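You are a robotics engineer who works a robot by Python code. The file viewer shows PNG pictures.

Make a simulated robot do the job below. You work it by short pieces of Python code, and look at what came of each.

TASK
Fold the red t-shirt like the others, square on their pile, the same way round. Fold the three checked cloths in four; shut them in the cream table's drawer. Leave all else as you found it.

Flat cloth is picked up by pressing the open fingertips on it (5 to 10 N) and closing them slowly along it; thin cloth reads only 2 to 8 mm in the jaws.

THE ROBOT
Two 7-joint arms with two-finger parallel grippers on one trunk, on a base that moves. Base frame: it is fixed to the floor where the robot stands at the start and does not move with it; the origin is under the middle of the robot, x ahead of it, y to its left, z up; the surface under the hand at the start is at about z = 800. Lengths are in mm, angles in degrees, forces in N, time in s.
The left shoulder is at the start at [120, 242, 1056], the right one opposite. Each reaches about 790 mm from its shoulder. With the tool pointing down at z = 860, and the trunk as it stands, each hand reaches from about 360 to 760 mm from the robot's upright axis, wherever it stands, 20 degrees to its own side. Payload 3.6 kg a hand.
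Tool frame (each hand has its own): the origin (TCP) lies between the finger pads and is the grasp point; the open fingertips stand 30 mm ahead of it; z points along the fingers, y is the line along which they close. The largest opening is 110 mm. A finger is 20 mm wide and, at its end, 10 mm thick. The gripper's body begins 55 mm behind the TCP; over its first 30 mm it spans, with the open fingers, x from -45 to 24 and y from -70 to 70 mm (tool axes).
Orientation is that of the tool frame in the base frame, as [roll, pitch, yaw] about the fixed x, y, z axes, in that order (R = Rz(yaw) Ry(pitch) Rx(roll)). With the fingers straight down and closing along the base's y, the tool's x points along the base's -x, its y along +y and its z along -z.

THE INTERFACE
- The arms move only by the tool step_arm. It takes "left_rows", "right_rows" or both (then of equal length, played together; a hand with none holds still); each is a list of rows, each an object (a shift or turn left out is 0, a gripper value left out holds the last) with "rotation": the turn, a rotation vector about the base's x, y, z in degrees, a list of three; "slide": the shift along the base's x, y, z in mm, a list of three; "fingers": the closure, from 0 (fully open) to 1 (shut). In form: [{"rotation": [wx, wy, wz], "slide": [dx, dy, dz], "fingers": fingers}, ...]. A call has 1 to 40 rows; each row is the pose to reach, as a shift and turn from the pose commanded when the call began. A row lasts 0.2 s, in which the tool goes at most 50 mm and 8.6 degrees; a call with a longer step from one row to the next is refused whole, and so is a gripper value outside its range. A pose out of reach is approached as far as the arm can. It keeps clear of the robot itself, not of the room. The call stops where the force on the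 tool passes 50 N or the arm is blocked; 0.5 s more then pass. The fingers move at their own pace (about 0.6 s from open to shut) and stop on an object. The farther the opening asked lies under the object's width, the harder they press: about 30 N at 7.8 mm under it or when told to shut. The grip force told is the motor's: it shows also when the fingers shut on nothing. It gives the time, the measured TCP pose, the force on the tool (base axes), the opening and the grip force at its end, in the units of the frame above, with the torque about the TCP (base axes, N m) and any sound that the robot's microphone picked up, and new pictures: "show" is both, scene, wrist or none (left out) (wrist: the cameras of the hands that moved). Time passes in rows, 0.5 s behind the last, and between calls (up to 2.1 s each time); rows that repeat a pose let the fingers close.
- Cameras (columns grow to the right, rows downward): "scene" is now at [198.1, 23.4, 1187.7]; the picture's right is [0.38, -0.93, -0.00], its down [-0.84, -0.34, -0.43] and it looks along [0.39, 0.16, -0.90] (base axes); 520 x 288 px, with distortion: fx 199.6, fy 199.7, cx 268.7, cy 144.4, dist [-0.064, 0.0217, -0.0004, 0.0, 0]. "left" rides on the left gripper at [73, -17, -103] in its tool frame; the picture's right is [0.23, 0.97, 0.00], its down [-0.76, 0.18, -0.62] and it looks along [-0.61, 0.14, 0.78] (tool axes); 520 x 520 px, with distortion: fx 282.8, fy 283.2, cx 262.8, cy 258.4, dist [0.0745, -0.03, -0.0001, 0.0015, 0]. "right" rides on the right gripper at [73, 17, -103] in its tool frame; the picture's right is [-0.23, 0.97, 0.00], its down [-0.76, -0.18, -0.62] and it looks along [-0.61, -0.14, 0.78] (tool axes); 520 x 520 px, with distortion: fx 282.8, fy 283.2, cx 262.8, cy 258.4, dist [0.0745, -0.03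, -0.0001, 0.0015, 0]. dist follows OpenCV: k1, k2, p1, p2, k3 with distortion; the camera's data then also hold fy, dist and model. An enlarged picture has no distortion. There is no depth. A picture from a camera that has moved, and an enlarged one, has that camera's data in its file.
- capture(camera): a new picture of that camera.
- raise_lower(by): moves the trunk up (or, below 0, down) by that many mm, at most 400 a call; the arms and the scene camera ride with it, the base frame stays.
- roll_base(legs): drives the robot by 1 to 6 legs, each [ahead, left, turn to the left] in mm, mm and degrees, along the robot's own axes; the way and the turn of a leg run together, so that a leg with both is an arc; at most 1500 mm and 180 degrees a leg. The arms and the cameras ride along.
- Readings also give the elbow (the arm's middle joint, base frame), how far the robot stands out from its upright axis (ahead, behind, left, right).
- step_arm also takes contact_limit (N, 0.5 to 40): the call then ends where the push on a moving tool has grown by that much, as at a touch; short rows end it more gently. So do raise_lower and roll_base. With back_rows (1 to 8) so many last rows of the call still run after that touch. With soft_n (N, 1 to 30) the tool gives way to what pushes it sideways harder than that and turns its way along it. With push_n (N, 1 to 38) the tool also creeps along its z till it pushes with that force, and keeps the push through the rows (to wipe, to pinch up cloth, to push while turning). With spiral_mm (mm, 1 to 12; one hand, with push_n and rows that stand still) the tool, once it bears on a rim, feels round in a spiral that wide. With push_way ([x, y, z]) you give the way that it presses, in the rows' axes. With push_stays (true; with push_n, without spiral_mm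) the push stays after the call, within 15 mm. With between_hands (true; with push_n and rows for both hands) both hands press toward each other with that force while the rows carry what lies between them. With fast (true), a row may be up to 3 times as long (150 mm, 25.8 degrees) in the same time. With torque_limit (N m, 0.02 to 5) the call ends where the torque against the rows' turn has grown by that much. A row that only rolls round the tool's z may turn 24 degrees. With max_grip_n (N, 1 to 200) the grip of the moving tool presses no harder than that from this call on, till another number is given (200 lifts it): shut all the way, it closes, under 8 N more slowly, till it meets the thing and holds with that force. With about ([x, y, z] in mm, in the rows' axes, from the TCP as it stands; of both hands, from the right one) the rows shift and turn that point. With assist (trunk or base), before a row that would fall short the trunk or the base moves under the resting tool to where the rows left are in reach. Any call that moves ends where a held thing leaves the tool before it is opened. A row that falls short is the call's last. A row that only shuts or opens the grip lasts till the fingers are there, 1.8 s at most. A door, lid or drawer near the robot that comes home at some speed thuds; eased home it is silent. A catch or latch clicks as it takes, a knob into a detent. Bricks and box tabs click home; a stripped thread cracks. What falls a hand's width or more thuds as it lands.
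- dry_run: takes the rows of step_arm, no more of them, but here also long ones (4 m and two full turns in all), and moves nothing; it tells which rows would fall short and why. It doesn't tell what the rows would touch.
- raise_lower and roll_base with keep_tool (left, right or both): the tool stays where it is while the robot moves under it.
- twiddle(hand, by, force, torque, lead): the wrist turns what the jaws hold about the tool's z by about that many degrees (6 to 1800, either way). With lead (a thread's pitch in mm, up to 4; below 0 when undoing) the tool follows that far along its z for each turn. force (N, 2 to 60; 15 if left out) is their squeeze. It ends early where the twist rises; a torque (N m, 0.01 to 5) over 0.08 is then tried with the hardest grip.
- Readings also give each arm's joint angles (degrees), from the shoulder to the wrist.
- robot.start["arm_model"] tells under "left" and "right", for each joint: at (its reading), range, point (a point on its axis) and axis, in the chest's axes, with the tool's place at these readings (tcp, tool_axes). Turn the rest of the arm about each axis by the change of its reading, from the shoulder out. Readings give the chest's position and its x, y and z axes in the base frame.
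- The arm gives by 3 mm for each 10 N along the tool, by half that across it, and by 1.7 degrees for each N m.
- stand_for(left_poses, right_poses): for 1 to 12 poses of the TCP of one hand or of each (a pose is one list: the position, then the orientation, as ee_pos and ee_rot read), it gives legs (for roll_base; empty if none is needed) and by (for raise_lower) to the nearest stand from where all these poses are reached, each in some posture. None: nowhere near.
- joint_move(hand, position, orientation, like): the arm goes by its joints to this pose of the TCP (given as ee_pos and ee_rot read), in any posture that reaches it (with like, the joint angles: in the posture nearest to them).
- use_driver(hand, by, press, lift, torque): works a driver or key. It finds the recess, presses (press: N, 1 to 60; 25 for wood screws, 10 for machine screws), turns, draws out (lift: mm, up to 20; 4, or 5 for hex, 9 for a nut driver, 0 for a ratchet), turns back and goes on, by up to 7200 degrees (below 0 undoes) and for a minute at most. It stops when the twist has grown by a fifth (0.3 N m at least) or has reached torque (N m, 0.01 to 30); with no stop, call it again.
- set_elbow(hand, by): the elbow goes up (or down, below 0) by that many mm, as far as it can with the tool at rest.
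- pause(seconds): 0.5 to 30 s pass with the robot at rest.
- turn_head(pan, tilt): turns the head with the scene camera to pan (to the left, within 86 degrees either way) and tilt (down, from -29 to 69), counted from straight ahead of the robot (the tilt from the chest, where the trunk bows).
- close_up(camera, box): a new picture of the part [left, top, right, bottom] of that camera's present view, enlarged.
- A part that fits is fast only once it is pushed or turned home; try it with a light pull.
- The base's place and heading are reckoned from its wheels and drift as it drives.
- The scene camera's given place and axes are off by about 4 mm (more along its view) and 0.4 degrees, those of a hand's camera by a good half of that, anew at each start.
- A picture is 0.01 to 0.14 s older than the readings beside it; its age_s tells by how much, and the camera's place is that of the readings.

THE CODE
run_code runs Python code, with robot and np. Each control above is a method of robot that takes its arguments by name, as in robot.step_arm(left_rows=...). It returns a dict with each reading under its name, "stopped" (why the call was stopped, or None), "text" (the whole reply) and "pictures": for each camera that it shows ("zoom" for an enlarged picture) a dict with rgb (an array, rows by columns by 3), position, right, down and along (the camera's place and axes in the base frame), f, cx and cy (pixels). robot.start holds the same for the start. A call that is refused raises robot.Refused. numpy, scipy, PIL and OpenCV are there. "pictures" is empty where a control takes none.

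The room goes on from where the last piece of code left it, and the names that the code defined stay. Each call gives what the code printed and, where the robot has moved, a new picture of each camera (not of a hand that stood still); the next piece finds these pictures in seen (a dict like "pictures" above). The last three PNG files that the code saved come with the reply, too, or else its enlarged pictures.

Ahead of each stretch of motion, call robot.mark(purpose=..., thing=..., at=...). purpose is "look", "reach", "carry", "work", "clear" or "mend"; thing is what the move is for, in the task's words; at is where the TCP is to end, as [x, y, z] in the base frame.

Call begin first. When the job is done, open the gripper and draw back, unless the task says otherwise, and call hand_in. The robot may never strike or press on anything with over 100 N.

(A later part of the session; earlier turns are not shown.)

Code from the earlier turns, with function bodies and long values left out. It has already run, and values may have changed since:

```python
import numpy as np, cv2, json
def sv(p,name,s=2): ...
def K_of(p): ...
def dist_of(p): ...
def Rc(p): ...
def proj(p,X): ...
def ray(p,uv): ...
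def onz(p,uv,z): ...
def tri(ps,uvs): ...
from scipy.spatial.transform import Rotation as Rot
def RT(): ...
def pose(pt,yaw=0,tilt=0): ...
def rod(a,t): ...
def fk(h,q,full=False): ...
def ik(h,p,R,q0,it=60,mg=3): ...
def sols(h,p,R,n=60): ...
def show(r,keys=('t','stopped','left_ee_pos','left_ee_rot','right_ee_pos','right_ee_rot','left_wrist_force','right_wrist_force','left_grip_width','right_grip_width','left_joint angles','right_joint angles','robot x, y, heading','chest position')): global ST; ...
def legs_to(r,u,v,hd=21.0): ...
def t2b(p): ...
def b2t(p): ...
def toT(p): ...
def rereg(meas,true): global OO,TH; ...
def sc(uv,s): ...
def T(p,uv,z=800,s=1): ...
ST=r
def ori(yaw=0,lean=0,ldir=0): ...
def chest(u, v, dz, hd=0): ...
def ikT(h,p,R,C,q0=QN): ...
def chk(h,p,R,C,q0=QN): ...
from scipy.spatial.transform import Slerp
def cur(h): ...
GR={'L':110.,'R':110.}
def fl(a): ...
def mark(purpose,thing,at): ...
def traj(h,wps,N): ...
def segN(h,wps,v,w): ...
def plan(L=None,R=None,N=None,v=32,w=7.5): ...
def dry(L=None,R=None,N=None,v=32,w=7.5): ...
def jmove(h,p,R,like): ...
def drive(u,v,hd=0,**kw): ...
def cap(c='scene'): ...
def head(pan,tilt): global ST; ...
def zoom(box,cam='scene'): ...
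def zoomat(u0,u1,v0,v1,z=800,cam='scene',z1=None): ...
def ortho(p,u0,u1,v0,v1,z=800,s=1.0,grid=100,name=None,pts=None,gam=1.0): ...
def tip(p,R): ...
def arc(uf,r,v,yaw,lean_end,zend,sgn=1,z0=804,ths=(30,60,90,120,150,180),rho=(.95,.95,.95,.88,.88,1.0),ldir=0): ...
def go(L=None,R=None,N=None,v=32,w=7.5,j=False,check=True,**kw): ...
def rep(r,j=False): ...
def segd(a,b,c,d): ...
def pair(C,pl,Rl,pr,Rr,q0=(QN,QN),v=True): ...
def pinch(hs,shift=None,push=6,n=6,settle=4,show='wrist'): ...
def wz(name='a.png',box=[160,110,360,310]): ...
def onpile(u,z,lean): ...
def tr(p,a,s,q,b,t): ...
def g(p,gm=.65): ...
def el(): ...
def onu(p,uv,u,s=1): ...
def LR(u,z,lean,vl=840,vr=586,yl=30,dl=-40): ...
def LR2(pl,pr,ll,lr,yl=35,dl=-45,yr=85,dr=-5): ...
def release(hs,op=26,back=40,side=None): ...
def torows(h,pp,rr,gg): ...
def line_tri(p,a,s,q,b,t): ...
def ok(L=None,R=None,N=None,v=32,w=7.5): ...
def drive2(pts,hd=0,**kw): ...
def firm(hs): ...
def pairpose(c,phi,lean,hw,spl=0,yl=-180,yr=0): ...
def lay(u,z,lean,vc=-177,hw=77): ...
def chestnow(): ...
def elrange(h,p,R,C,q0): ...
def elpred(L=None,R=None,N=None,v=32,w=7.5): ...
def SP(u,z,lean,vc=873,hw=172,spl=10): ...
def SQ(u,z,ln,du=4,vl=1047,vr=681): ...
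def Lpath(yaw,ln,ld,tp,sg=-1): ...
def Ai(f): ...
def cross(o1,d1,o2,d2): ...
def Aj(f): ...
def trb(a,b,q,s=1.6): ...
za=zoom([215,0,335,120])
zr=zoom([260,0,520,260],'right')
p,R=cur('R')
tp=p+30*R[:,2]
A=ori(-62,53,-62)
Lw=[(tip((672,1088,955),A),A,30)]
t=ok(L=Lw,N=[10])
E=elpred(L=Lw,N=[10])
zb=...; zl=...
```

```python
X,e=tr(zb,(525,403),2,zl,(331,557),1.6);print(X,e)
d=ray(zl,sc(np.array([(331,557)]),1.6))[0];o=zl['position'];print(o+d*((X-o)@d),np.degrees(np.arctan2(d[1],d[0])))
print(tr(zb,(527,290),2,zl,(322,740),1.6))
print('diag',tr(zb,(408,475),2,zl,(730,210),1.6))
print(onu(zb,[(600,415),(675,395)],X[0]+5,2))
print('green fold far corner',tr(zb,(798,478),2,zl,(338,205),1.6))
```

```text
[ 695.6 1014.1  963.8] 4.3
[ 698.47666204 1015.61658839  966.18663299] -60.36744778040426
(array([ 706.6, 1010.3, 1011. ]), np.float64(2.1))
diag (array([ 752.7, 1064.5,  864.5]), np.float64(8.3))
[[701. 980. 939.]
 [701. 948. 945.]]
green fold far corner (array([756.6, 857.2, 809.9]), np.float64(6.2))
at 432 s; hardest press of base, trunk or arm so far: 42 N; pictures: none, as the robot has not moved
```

```python
A=ori(-77,55,-77)
Lw=[(tip((689,1048,978),A),A,32),(tip((701,993,977),A),A,30)]
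t=ok(L=Lw,N=[4,5]);E=elpred(L=Lw,N=[4,5]);print(t,E)
if t.startswith('every') and E['L'][0][2]>945:
    mark('reach','orange checked cloth',Lw[-1][0])
    r=go(L=Lw,N=[4,5],j=True);el()
    zb=zoom([225,125,325,225]);zl=zoom([180,120,360,300],'left');sv(g(zb),'a.png',2);sv(g(zl),'b.png',1.6)
```

```text
every row is in reach {'L': ([501, 1485, 981], [548, 1409, 988], [69, 22, -56, 107, 91, -72, 14])}
t 434.5 stopped: None
  L [ 695.5 1016.8  994.3] z [ 0.18 -0.8  -0.58] y [ 0.97  0.22 -0.  ] F [ 0.2  0.8 -1.2] w 31.2 g 0.2 [ 69  22 -57 108  91 -72  14]
  R [ 726.8  960.5 1315.1] z [ 0.81  0.15 -0.57] y [-0.59  0.07 -0.81] F [ 0.1 -0.1  0. ] w 2.4 g 29.8 [ 116   25  -49  103  114 -139   26]
  * hardest press of base, trunk or arm so far: 42 N | stops so far: 1
  base [ 198. 1072.] 0.0 chest [ 268. 1074. 1139.]
elbows [ 549. 1410.  990.] [ 565.  722. 1227.]
at 435 s; hardest press of base, trunk or arm so far: 42 N; pictures: scene, left, a.png, b.png
```

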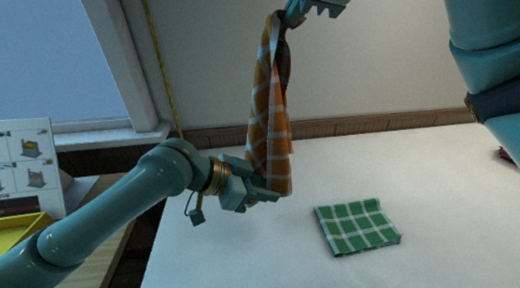

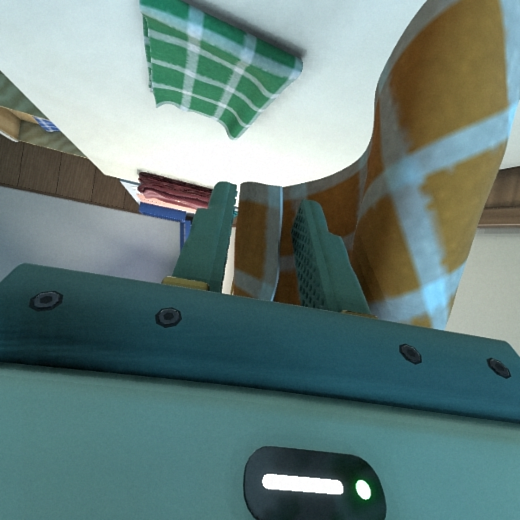

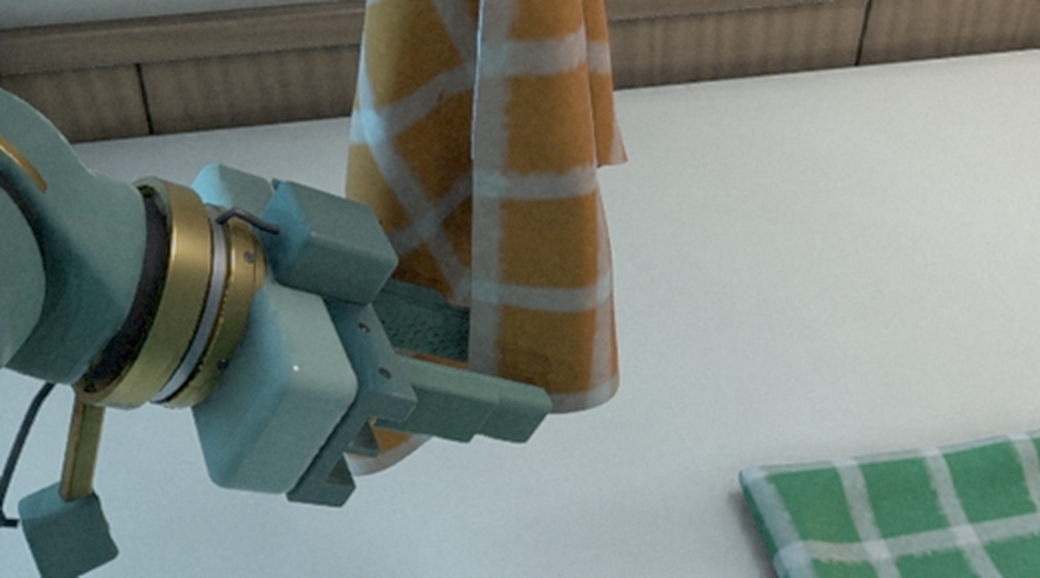

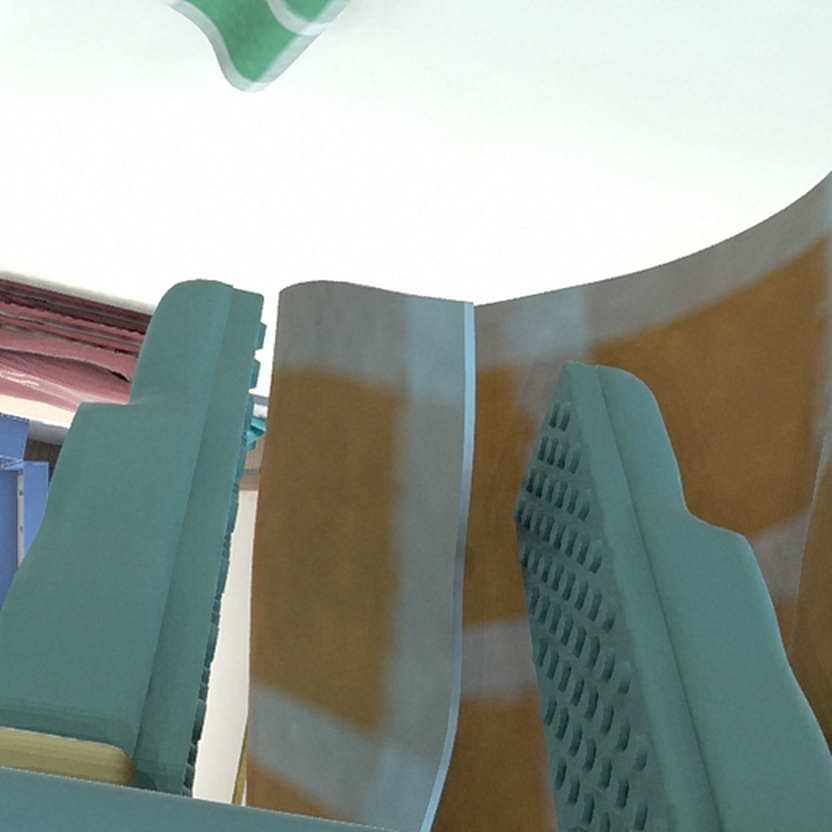

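```python
r=robot.step_arm(left_rows=[{'fingers':1.0}]);GR['L']=0;rep(r)
assert ST['left_grip_width']>1.5 and ST['left_grip_force']>8
a,b=SP(635,1120,30,1088,160)
Am=Slerp([0,1],Rot.from_matrix([cur('L')[1],a[1]]))(0.5).as_matrix();Bm=Slerp([0,1],Rot.from_matrix([cur('R')[1],b[1]]))(0.5).as_matrix()
Lw=[(tip((680,1150,1085),Am),Am),a];Rw=[(tip((705,945,1255),Bm),Bm),b]
t=ok(L=Lw,R=Rw,N=[9,9]);print(t);E=elpred(L=Lw,R=Rw,N=[9,9]);print(E)
TRR=plan(Lw,Rw,[9,9]);print(np.linalg.norm((TRR['L'][0]+30*TRR['L'][1][:,:,2])-(TRR['R'][0]+30*TRR['R'][1][:,:,2]),axis=1).round())
if t.startswith('every') and min(E['R'][0][2],E['L'][0][2])>950:
    mark('work','orange checked cloth',a[0])
    r=go(L=Lw,R=Rw,N=[9,9],j=True);el()
    ps=cap('scene');sv(g(ps),'a.png',2);pl=cap('left');pr=cap('right')
```

```text
t 435.1 stopped: None
  L [ 695.1 1017.1  994.7] z [ 0.18 -0.8  -0.58] y [ 0.97  0.22 -0.  ] F [ 0.2  0.6 -1.4] w 2.0 g 30.0 
  R [ 726.9  960.4 1315. ] z [ 0.81  0.14 -0.57] y [-0.59  0.07 -0.81] F [-0.1 -0.3  0. ] w 2.4 g 30.2 
  * hardest press of base, trunk or arm so far: 42 N | stops so far: 1
every row is in reach
{'L': ([552, 1425, 1008], [496, 1537, 1211], [118, 50, -69, 131, 135, -123, 34]), 'R': ([527, 642, 1199], [527, 642, 1199], [113, 42, -63, 130, 138, -132, 45])}
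[311. 298. 287. 278. 271. 266. 265. 265. 267. 271. 274. 278. 283. 288.
 295. 303. 311. 320.]
t 439.5 stopped: None
  L [ 621.  1250.6 1146.4] z [ 0.49 -0.09 -0.87] y [0.87 0.02 0.49] F [ 0.3  1.1 -1.9] w 2.0 g 29.9 [ 119   50  -69  131  136 -123   34]
  R [ 619.9  924.9 1147. ] z [ 0.49  0.09 -0.86] y [-0.87  0.03 -0.49] F [ 0.2 -0.4  0.1] w 2.4 g 29.9 [ 113   43  -63  130  138 -132   44]
  * hardest press of base, trunk or arm so far: 42 N | stops so far: 1
  base [ 198. 1072.] 0.0 chest [ 268. 1074. 1138.]
elbows [ 496. 1537. 1212.] [ 526.  640. 1199.]
at 440 s; hardest press of base, trunk or arm so far: 42 N; pictures: scene, right, left, a.png
```

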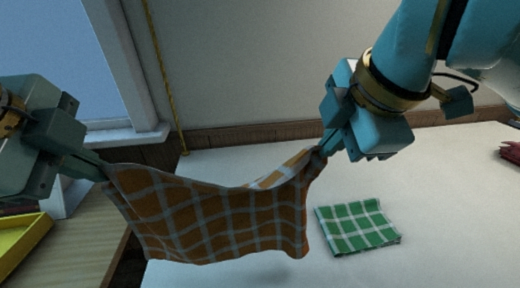

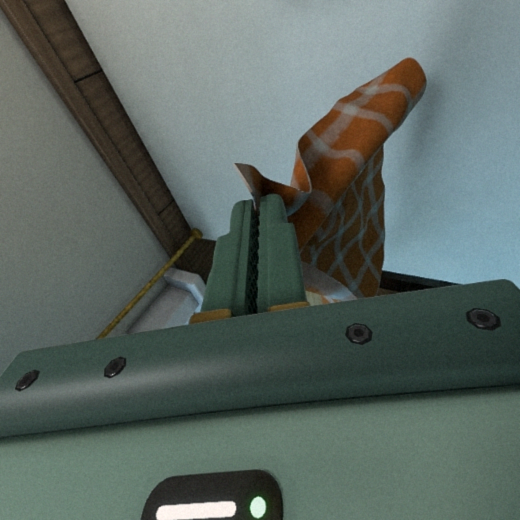

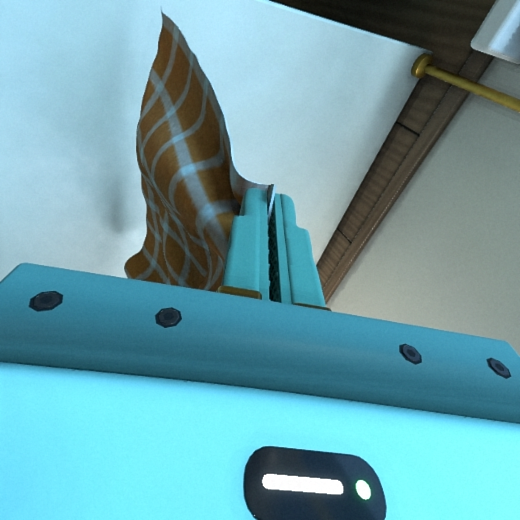

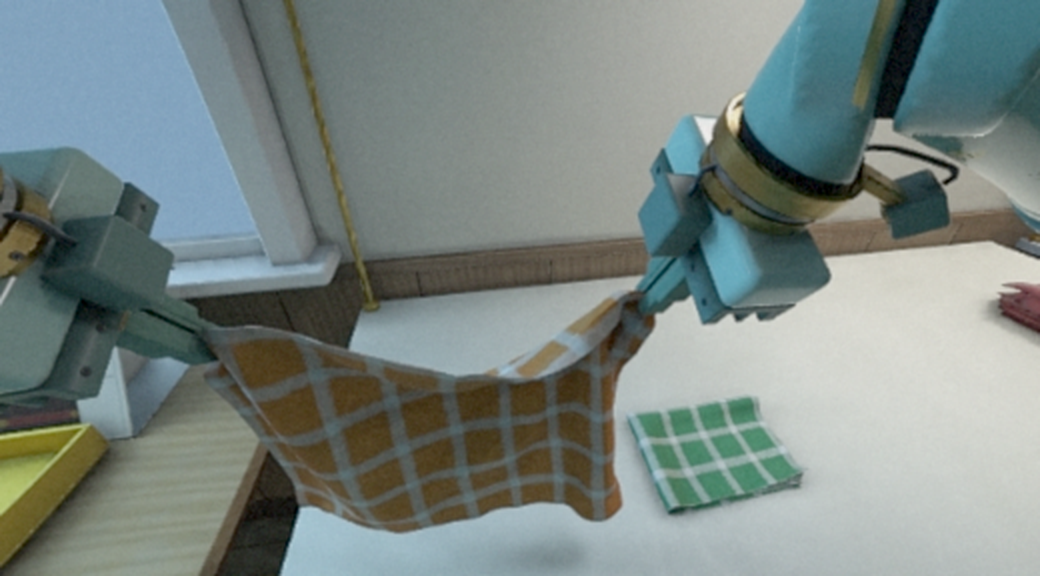

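```python
za=zoom([230,130,350,275]);sv(g(za),'a.png',2)
zr=zoom([220,30,460,310],'right');sv(g(zr),'b.png',1.6)
print('BL',tr(ps,(300,505),2,pl,(162,10),1))
for u in (605,620,635):
    E=onu(ps,[(205,325),(270,328),(340,350),(430,372),(510,379),(570,358),(610,315),(640,292)],u,2);print(E.tolist(),np.linalg.norm(np.diff(E,axis=0),axis=1).sum())
```

```text
BL (array([ 653.8, 1286.3,  862.1]), np.float64(2.8))
[[605.0, 1230.0, 1157.0], [605.0, 1194.0, 1150.0], [605.0, 1157.0, 1126.0], [605.0, 1101.0, 1096.0], [605.0, 1043.0, 1078.0], [605.0, 996.0, 1093.0], [605.0, 968.0, 1131.0], [605.0, 947.0, 1149.0]] 329.2307360748931
[[620.0, 1242.0, 1147.0], [620.0, 1203.0, 1139.0], [620.0, 1164.0, 1113.0], [620.0, 1104.0, 1081.0], [620.0, 1042.0, 1062.0], [620.0, 991.0, 1078.0], [620.0, 961.0, 1119.0], [620.0, 939.0, 1138.0]] 352.853535353905
[[635.0, 1254.0, 1136.0], [635.0, 1213.0, 1128.0], [635.0, 1171.0, 1101.0], [635.0, 1107.0, 1066.0], [635.0, 1041.0, 1046.0], [635.0, 987.0, 1063.0], [635.0, 955.0, 1106.0], [635.0, 932.0, 1127.0]] 374.97000713400183
at 443 s; hardest press of base, trunk or arm so far: 42 N; pictures: a.png, b.png
```

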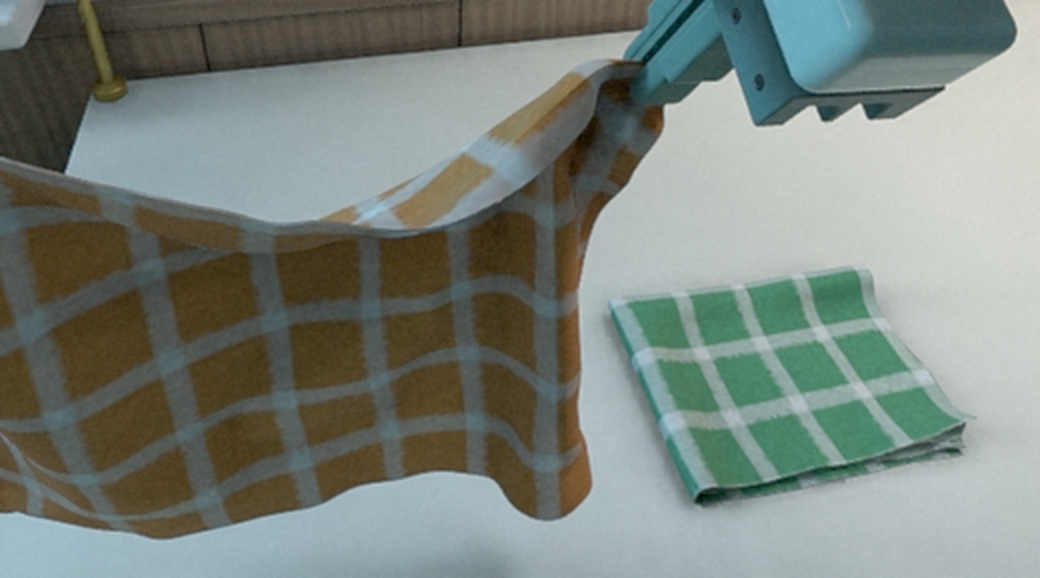

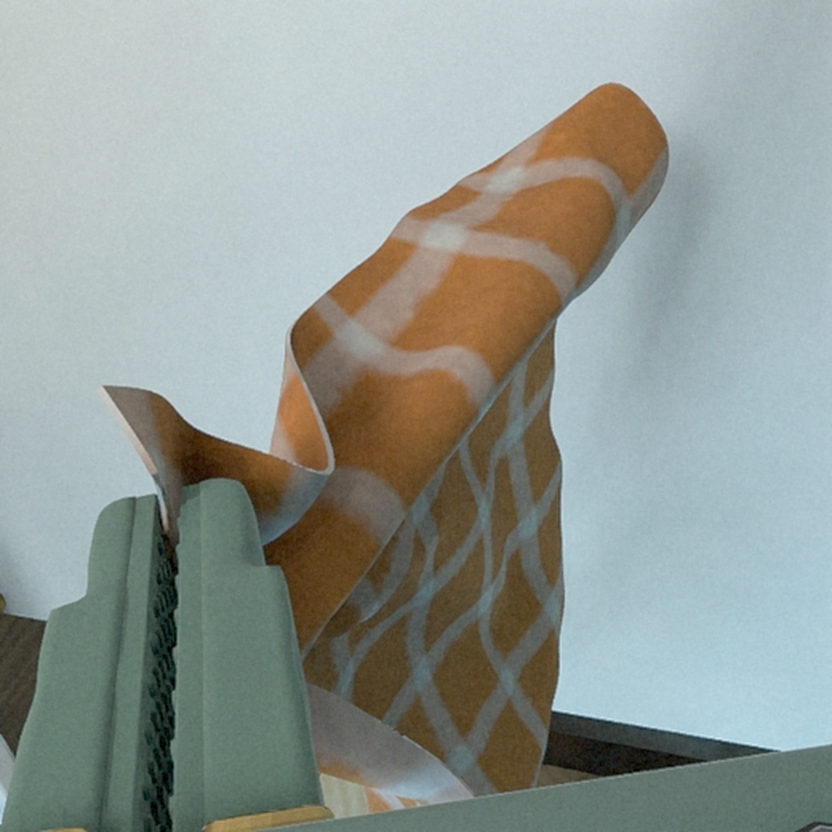

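```python
a,b=SP(635,1115,28,1092,177)
mark('work','orange checked cloth',a[0])
r=go(L=[a],R=[b],N=[4])
ps=cap('scene');sv(g(ps),'a.png',2);zr=zoom([220,10,460,310],'right');sv(g(zr),'b.png',1.6)
```

```text
t 444.1 stopped: None
  L [ 620.6 1271.4 1141.2] z [ 0.47 -0.08 -0.88] y [0.88 0.02 0.47] F [ 0.3  0.7 -1.9] w 2.0 g 29.8 
  R [ 621.1  913.2 1141.1] z [ 0.46  0.08 -0.88] y [-0.89  0.02 -0.46] F [0.1 0.5 0.2] w 2.4 g 29.9 
  * hardest press of base, trunk or arm so far: 42 N | stops so far: 1
at 445 s; hardest press of base, trunk or arm so far: 42 N; pictures: scene, right, left, a.png, b.png
```

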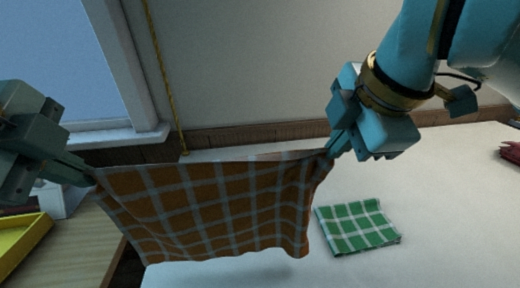

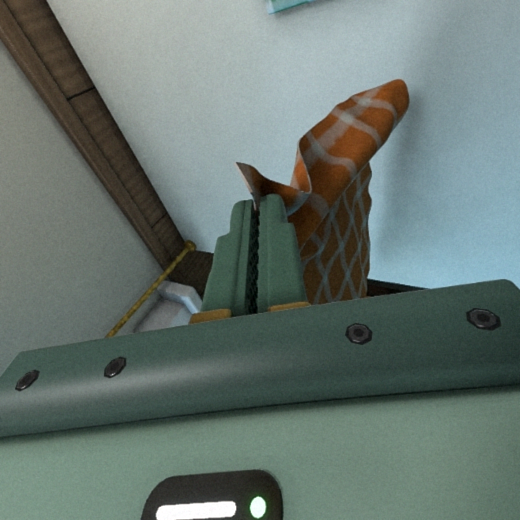

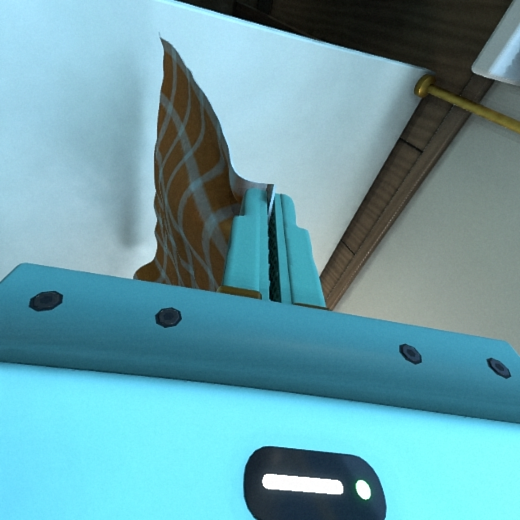

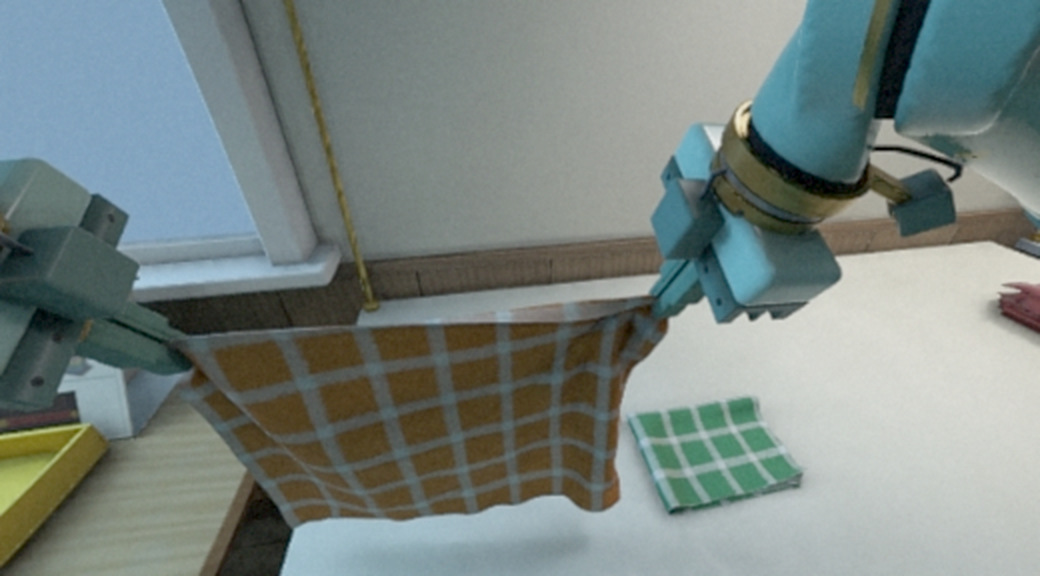

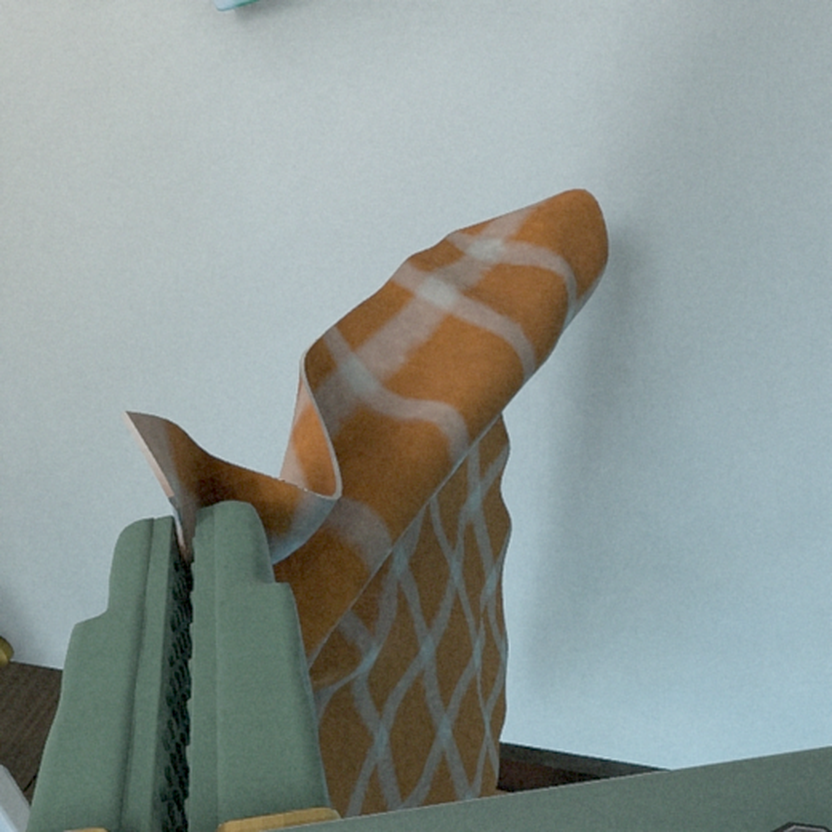

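```python
B=ori(62,36,62)
Rw=[(tip((635,917,1112),B),B)]
print(ok(R=Rw,N=[7]),elpred(R=Rw,N=[7]))
mark('work','orange checked cloth',Rw[0][0])
r=go(R=Rw,N=[7]);el()
za=zoom([230,130,350,275]);sv(g(za),'a.png',2);zr=zoom([200,0,500,300],'right');sv(g(zr),'b.png',1.6)
```

```text
every row is in reach {'R': ([478, 584, 1126], [478, 584, 1126], [93, 57, -46, 125, 137, -105, 42])}
t 447.2 stopped: None
  L [ 620.7 1270.9 1141.1] z [ 0.46 -0.08 -0.88] y [0.89 0.02 0.46] F [ 0.3 -0.6 -1.9] w 2.0 g 29.9 
  R [ 627.3  900.8 1135.8] z [ 0.27  0.52 -0.81] y [-0.88  0.47  0.  ] F [0.  2.1 0.1] w 2.4 g 29.8 
  * hardest press of base, trunk or arm so far: 42 N | stops so far: 1
elbows [ 482. 1552. 1204.] [ 478.  584. 1127.]
at 448 s; hardest press of base, trunk or arm so far: 42 N; pictures: scene, right, a.png, b.png
```

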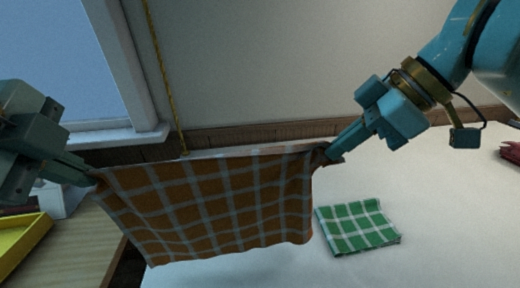

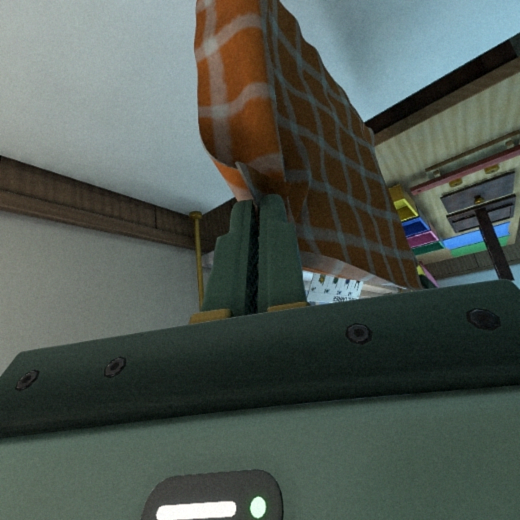

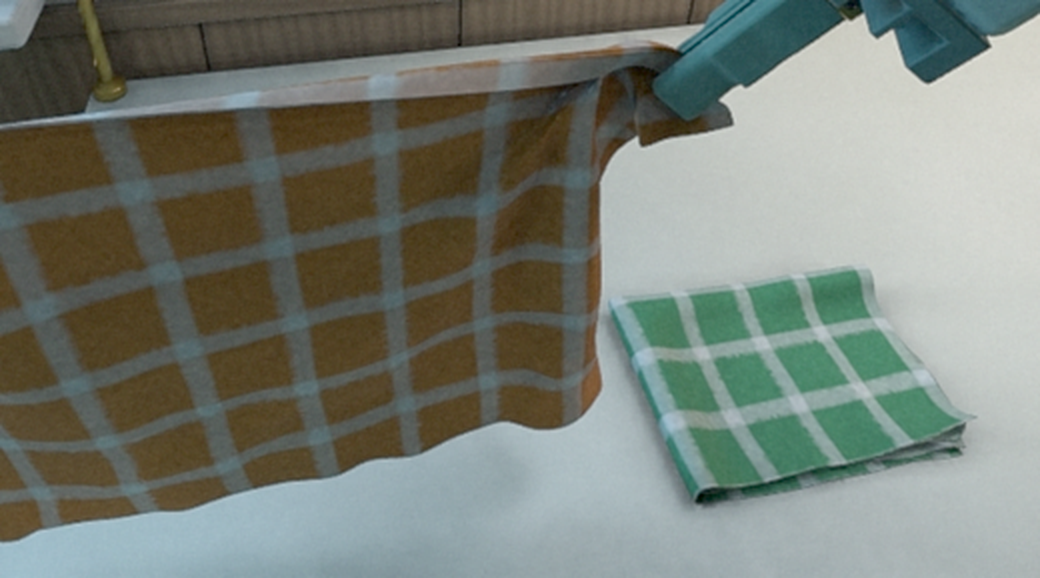

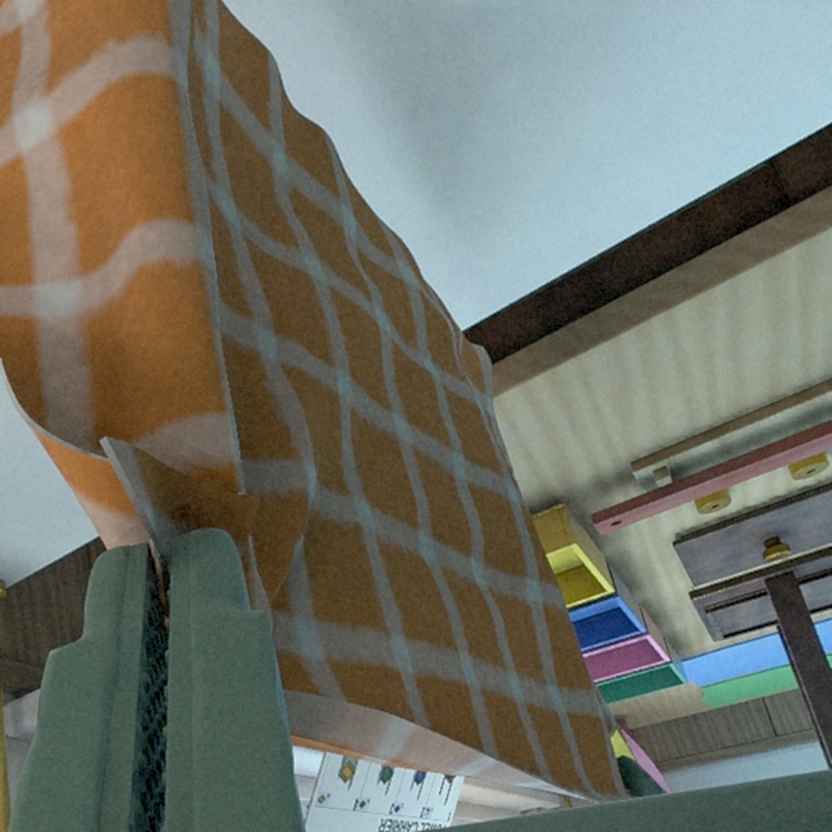

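```python
a,_=SP(640,1095,24,1092,177)
for yw,ln,ld in [(115,25,-70),(110,25,-55),(105,22,-45)]:
    B=ori(yw,ln,ld);Rw=[(tip((640,922,1095),B),B)]
    t=ok(L=[a],R=Rw,N=[10]);print(yw,ln,ld,t[:120],elpred(R=Rw,N=[10]))
    if t.startswith('every'):break
if t.startswith('every'):
    mark('work','orange checked cloth',Rw[0][0])
    r=go(L=[a],R=Rw,N=[10]);el()
    za=zoom([230,130,370,288]);sv(g(za),'a.png',2);zr=zoom([200,40,500,340],'right');sv(g(zr),'b.png',1.6)
```

```text
115 25 -70 every row is in reach {'R': ([492, 595, 1138], [536, 729, 1294], [135, 25, -98, 108, 162, -140, 17])}
t 452.5 stopped: None
  L [ 628.5 1271.2 1122.3] z [ 0.4  -0.07 -0.91] y [0.91 0.01 0.4 ] F [ 0.3  1.3 -2. ] w 2.0 g 29.5 
  R [ 635.2  934.4 1121.9] z [ 0.14 -0.39 -0.91] y [-0.91 -0.42  0.04] F [-0.1 -0.2  0.1] w 2.4 g 30.0 
  * hardest press of base, trunk or arm so far: 42 N | stops so far: 1
elbows [ 489. 1548. 1193.] [ 533.  729. 1299.]
at 453 s; hardest press of base, trunk or arm so far: 42 N; pictures: scene, right, left, a.png, b.png
```

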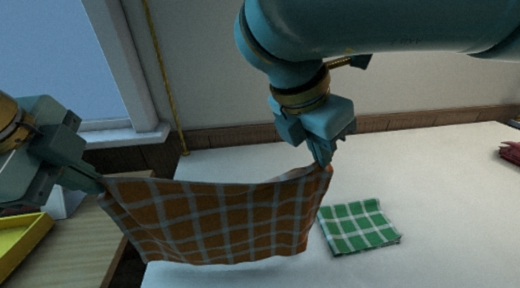

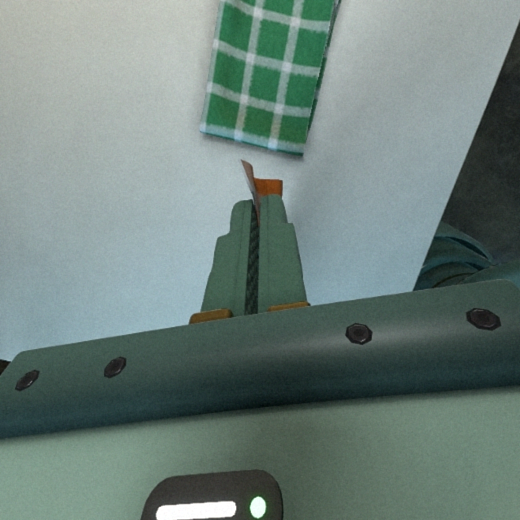

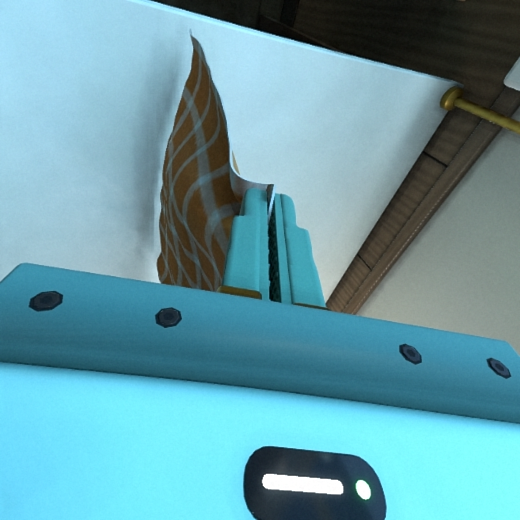

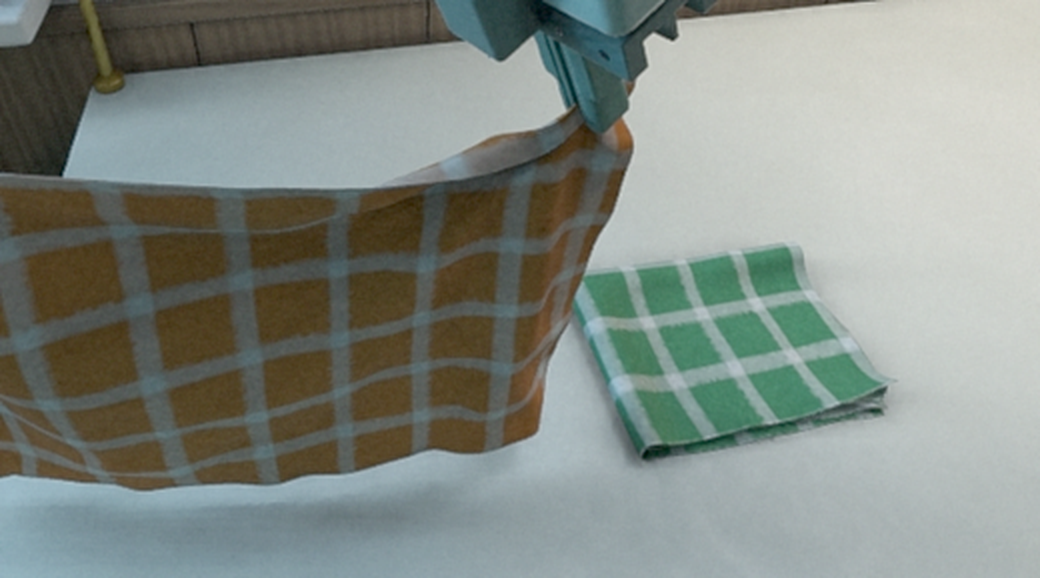

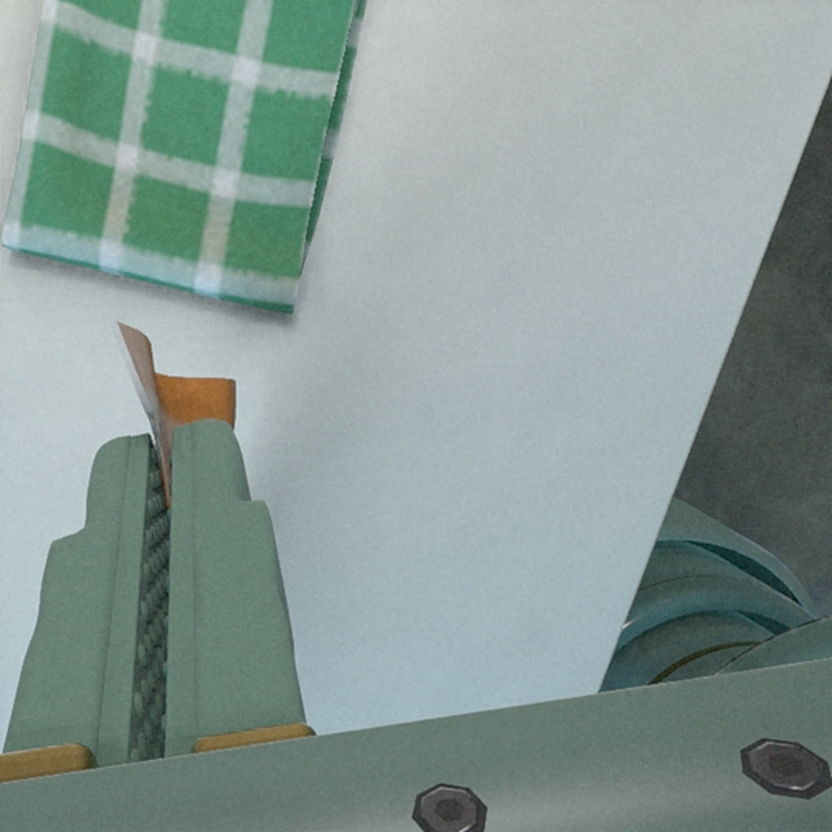

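```python
B=ori(78,14,-60);Rw=[(tip((640,914,1093),B),B)]
t=ok(R=Rw,N=[7]);print(t[:120],elpred(R=Rw,N=[7]))
if t.startswith('every'):
    mark('work','orange checked cloth',Rw[0][0])
    r=go(R=Rw,N=[7]);el()
    za=zoom([230,130,370,288]);sv(g(za),'a.png',2);zr=zoom([180,60,420,320],'right');sv(g(zr),'b.png',1.6)
```

```text
every row is in reach {'R': ([513, 689, 1298], [513, 689, 1298], [138, 33, -101, 110, 154, -122, 38])}
t 454.5 stopped: None
  L [ 628.3 1271.3 1122.3] z [ 0.4  -0.07 -0.91] y [0.91 0.01 0.4 ] F [ 0.2  1.  -2.1] w 2.0 g 30.1 
  R [ 636.   920.1 1122.5] z [ 0.12 -0.21 -0.97] y [-0.97  0.19 -0.16] F [ 0.1 -0.3  0.3] w 2.4 g 30.3 
  * hardest press of base, trunk or arm so far: 42 N | stops so far: 1
elbows [ 489. 1548. 1193.] [ 505.  691. 1310.]
at 455 s; hardest press of base, trunk or arm so far: 42 N; pictures: scene, right, a.png, b.png
```

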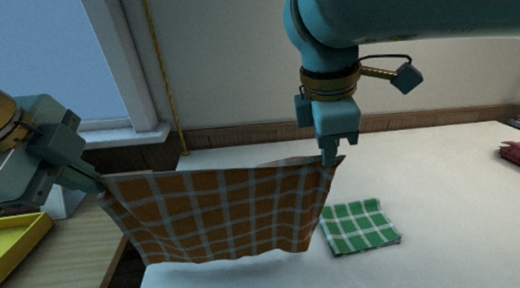

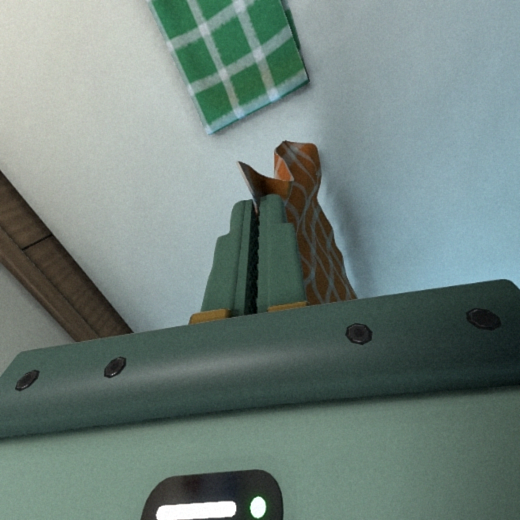

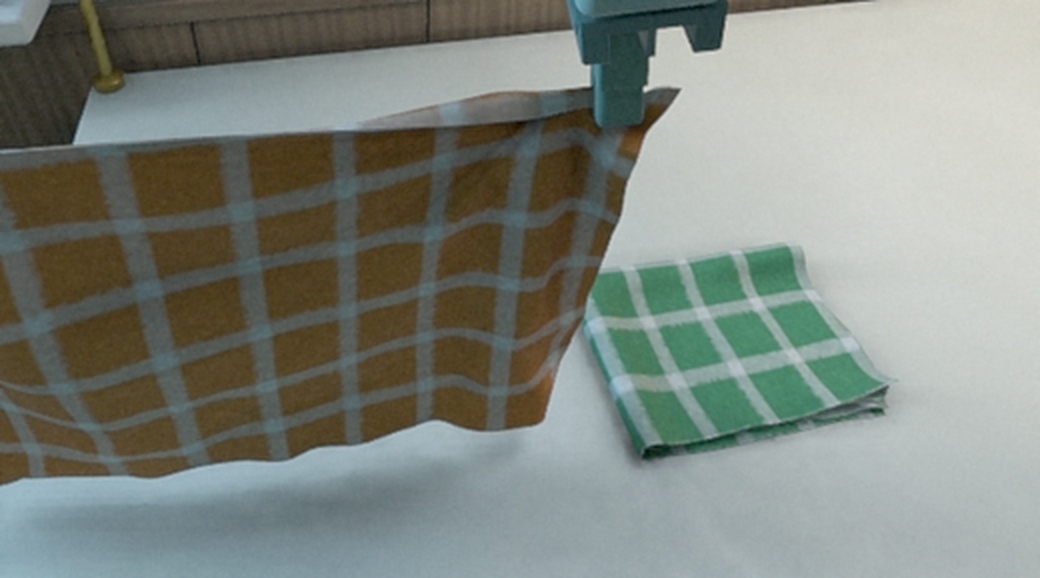

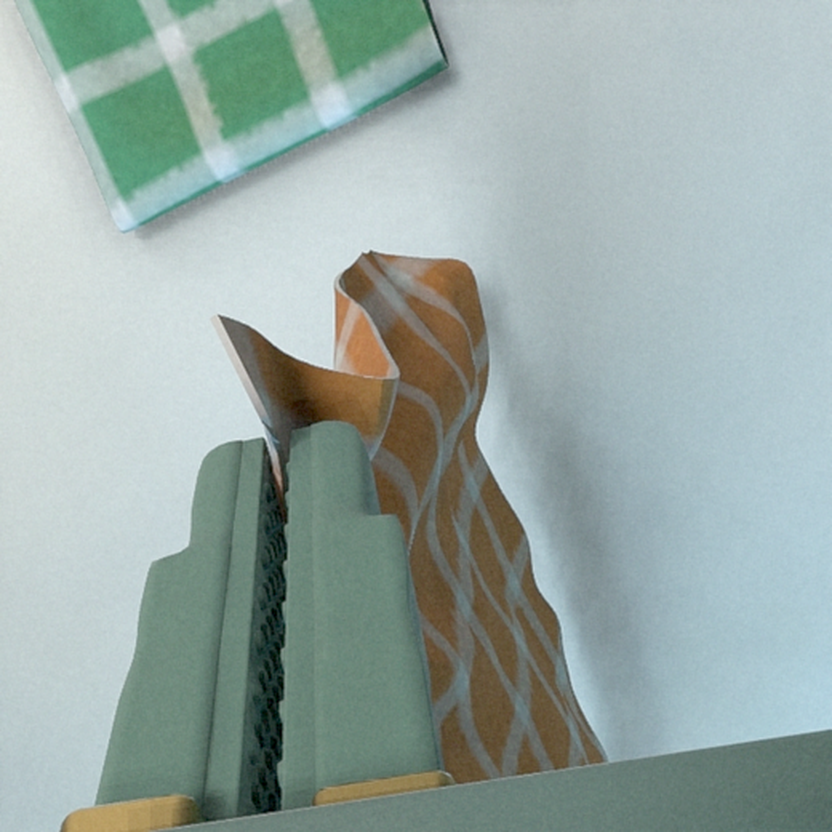

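```python
def SO(u,z,vc,f,hw=177.5):
    A=ori(-90,24+4*f,-10);B=ori(78+8*f,14+10*f,-60+42*f)
    return (tip([u,vc+hw,z],A),A),(tip([u,vc-hw,z],B),B)
W=[SO(630,1066,1072,.1),SO(640,1050,1088,.2),SO(672,1028,1097,.4),SO(778,930,1096,1)]
Lw=[w[0] for w in W];Rw=[w[1] for w in W];N=[4,3,3,8]
t=ok(L=Lw,R=Rw,N=N);print(t);E=elpred(L=Lw,R=Rw,N=N);print(E)
if t.startswith('every') and min(E['R'][0][2],E['L'][0][2])>950:
    mark('work','orange checked cloth',Rw[-1][0])
    r=go(L=Lw,R=Rw,N=N,j=True);el()
    ps=cap('scene');pl=cap('left');pr=cap('right');zs=zoomat(560,830,860,1320,802,z1=900);sv(g(zs),'a.png',2)
    _=ortho([zs],560,860,830,1340,z=803,s=2,grid=50,name='b.png',gam=.8)
```

```text
every row is in reach
{'L': ([512, 1522, 1061], [512, 1522, 1061], [80, 46, -65, 111, 90, -103, 1]), 'R': ([564, 689, 1165], [564, 689, 1165], [109, 33, -100, 103, 101, -99, 17])}
t 459.7 stopped: None
  L [ 764.5 1276.4  955.9] z [ 0.46 -0.09 -0.89] y [0.89 0.02 0.46] F [ 0.4  0.9 -1.7] w 2.0 g 29.9 [  81   46  -66  110   91 -102    0]
  R [766.5 922.2 957. ] z [ 0.39 -0.13 -0.91] y [-0.92  0.04 -0.4 ] F [-0.1  0.2  0. ] w 2.4 g 29.8 [ 110   33 -101  103  100  -98   17]
  * hardest press of base, trunk or arm so far: 42 N | stops so far: 1
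  base [ 198. 1072.] 0.0 chest [ 269. 1075. 1138.]
elbows [ 512. 1522. 1063.] [ 564.  688. 1168.]
at 460 s; hardest press of base, trunk or arm so far: 42 N; pictures: scene, right, left, a.png, b.png
```

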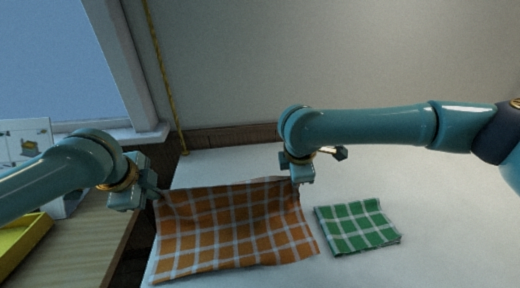

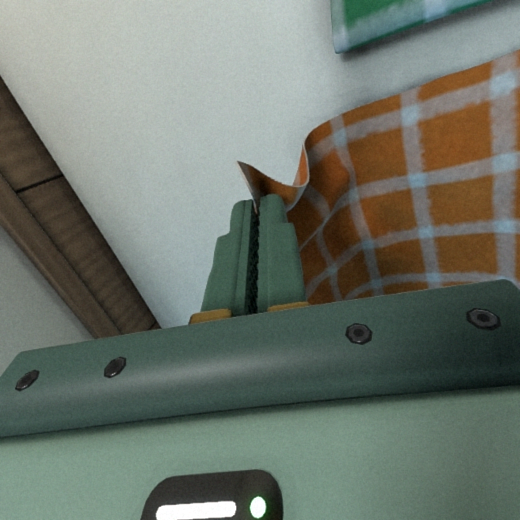

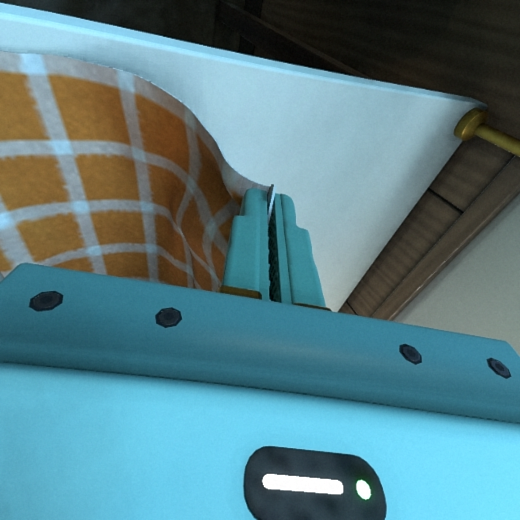

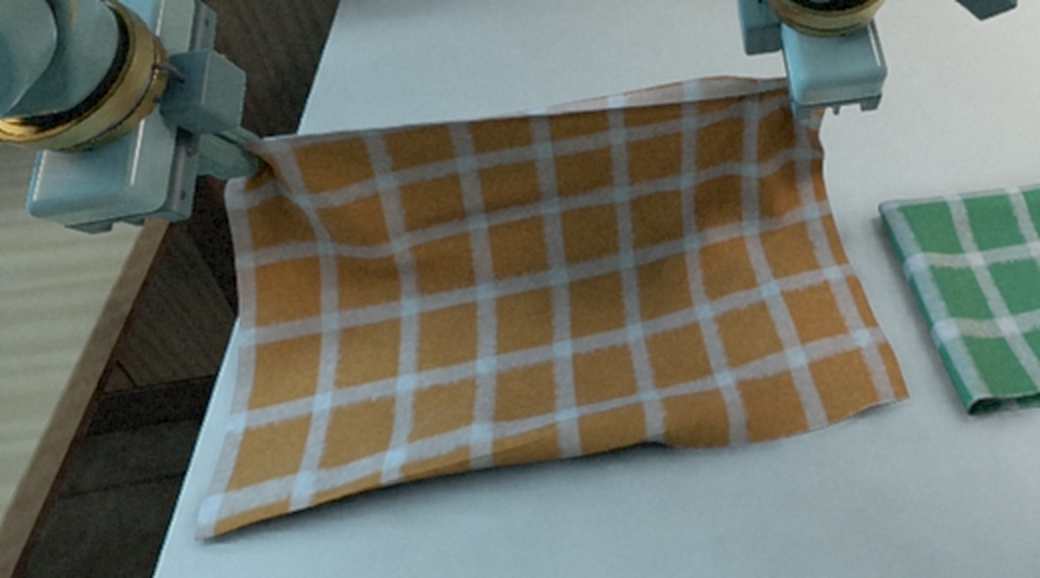

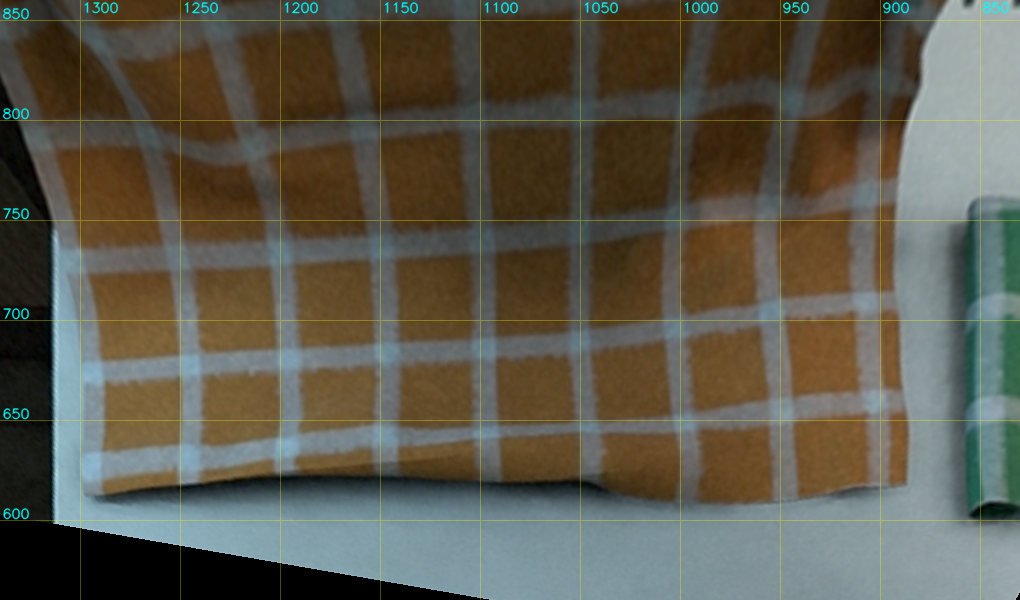

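```python
def SO2(u,z,vc=1094,ln=30,du=0,hw=177.5):
    A=ori(-90,ln,-10);B=ori(88,ln-2,-8)
    return (tip([u,vc+hw,z],A),A),(tip([u+du,vc-hw,z],B),B)
a,b=SO2(868,925,ln=33)
t=ok(L=[a],R=[b],N=[8]);print(t,elpred(L=[a],R=[b],N=[8]))
if t.startswith('every'):
    mark('mend','orange checked cloth',b[0])
    r=go(L=[a],R=[b],N=[8]);el()
    ps=cap('scene');zs=zoomat(580,880,860,1320,802,z1=900);sv(g(zs),'a.png',2)
    _=ortho([zs],580,880,830,1340,z=803,s=2,grid=50,name='b.png',gam=.8)
```

```text
every row is in reach {'L': ([540, 1483, 1050], [540, 1483, 1050], [80, 37, -63, 91, 80, -92, -15]), 'R': ([575, 707, 1141], [575, 707, 1141], [103, 29, -97, 86, 88, -86, 0])}
t 462.3 stopped: None
  L [ 851.3 1274.3  951.2] z [ 0.54 -0.09 -0.84] y [0.84 0.03 0.54] F [ 0.3  0.7 -1.8] w 2.0 g 30.3 
  R [852.4 919.3 950.8] z [ 0.51 -0.07 -0.86] y [-0.86  0.01 -0.51] F [-0.4  0.5  0. ] w 2.4 g 30.3 
  * hardest press of base, trunk or arm so far: 42 N | stops so far: 1
elbows [ 540. 1483. 1051.] [ 575.  708. 1140.]
at 462 s; hardest press of base, trunk or arm so far: 42 N; pictures: scene, right, left, a.png, b.png
```

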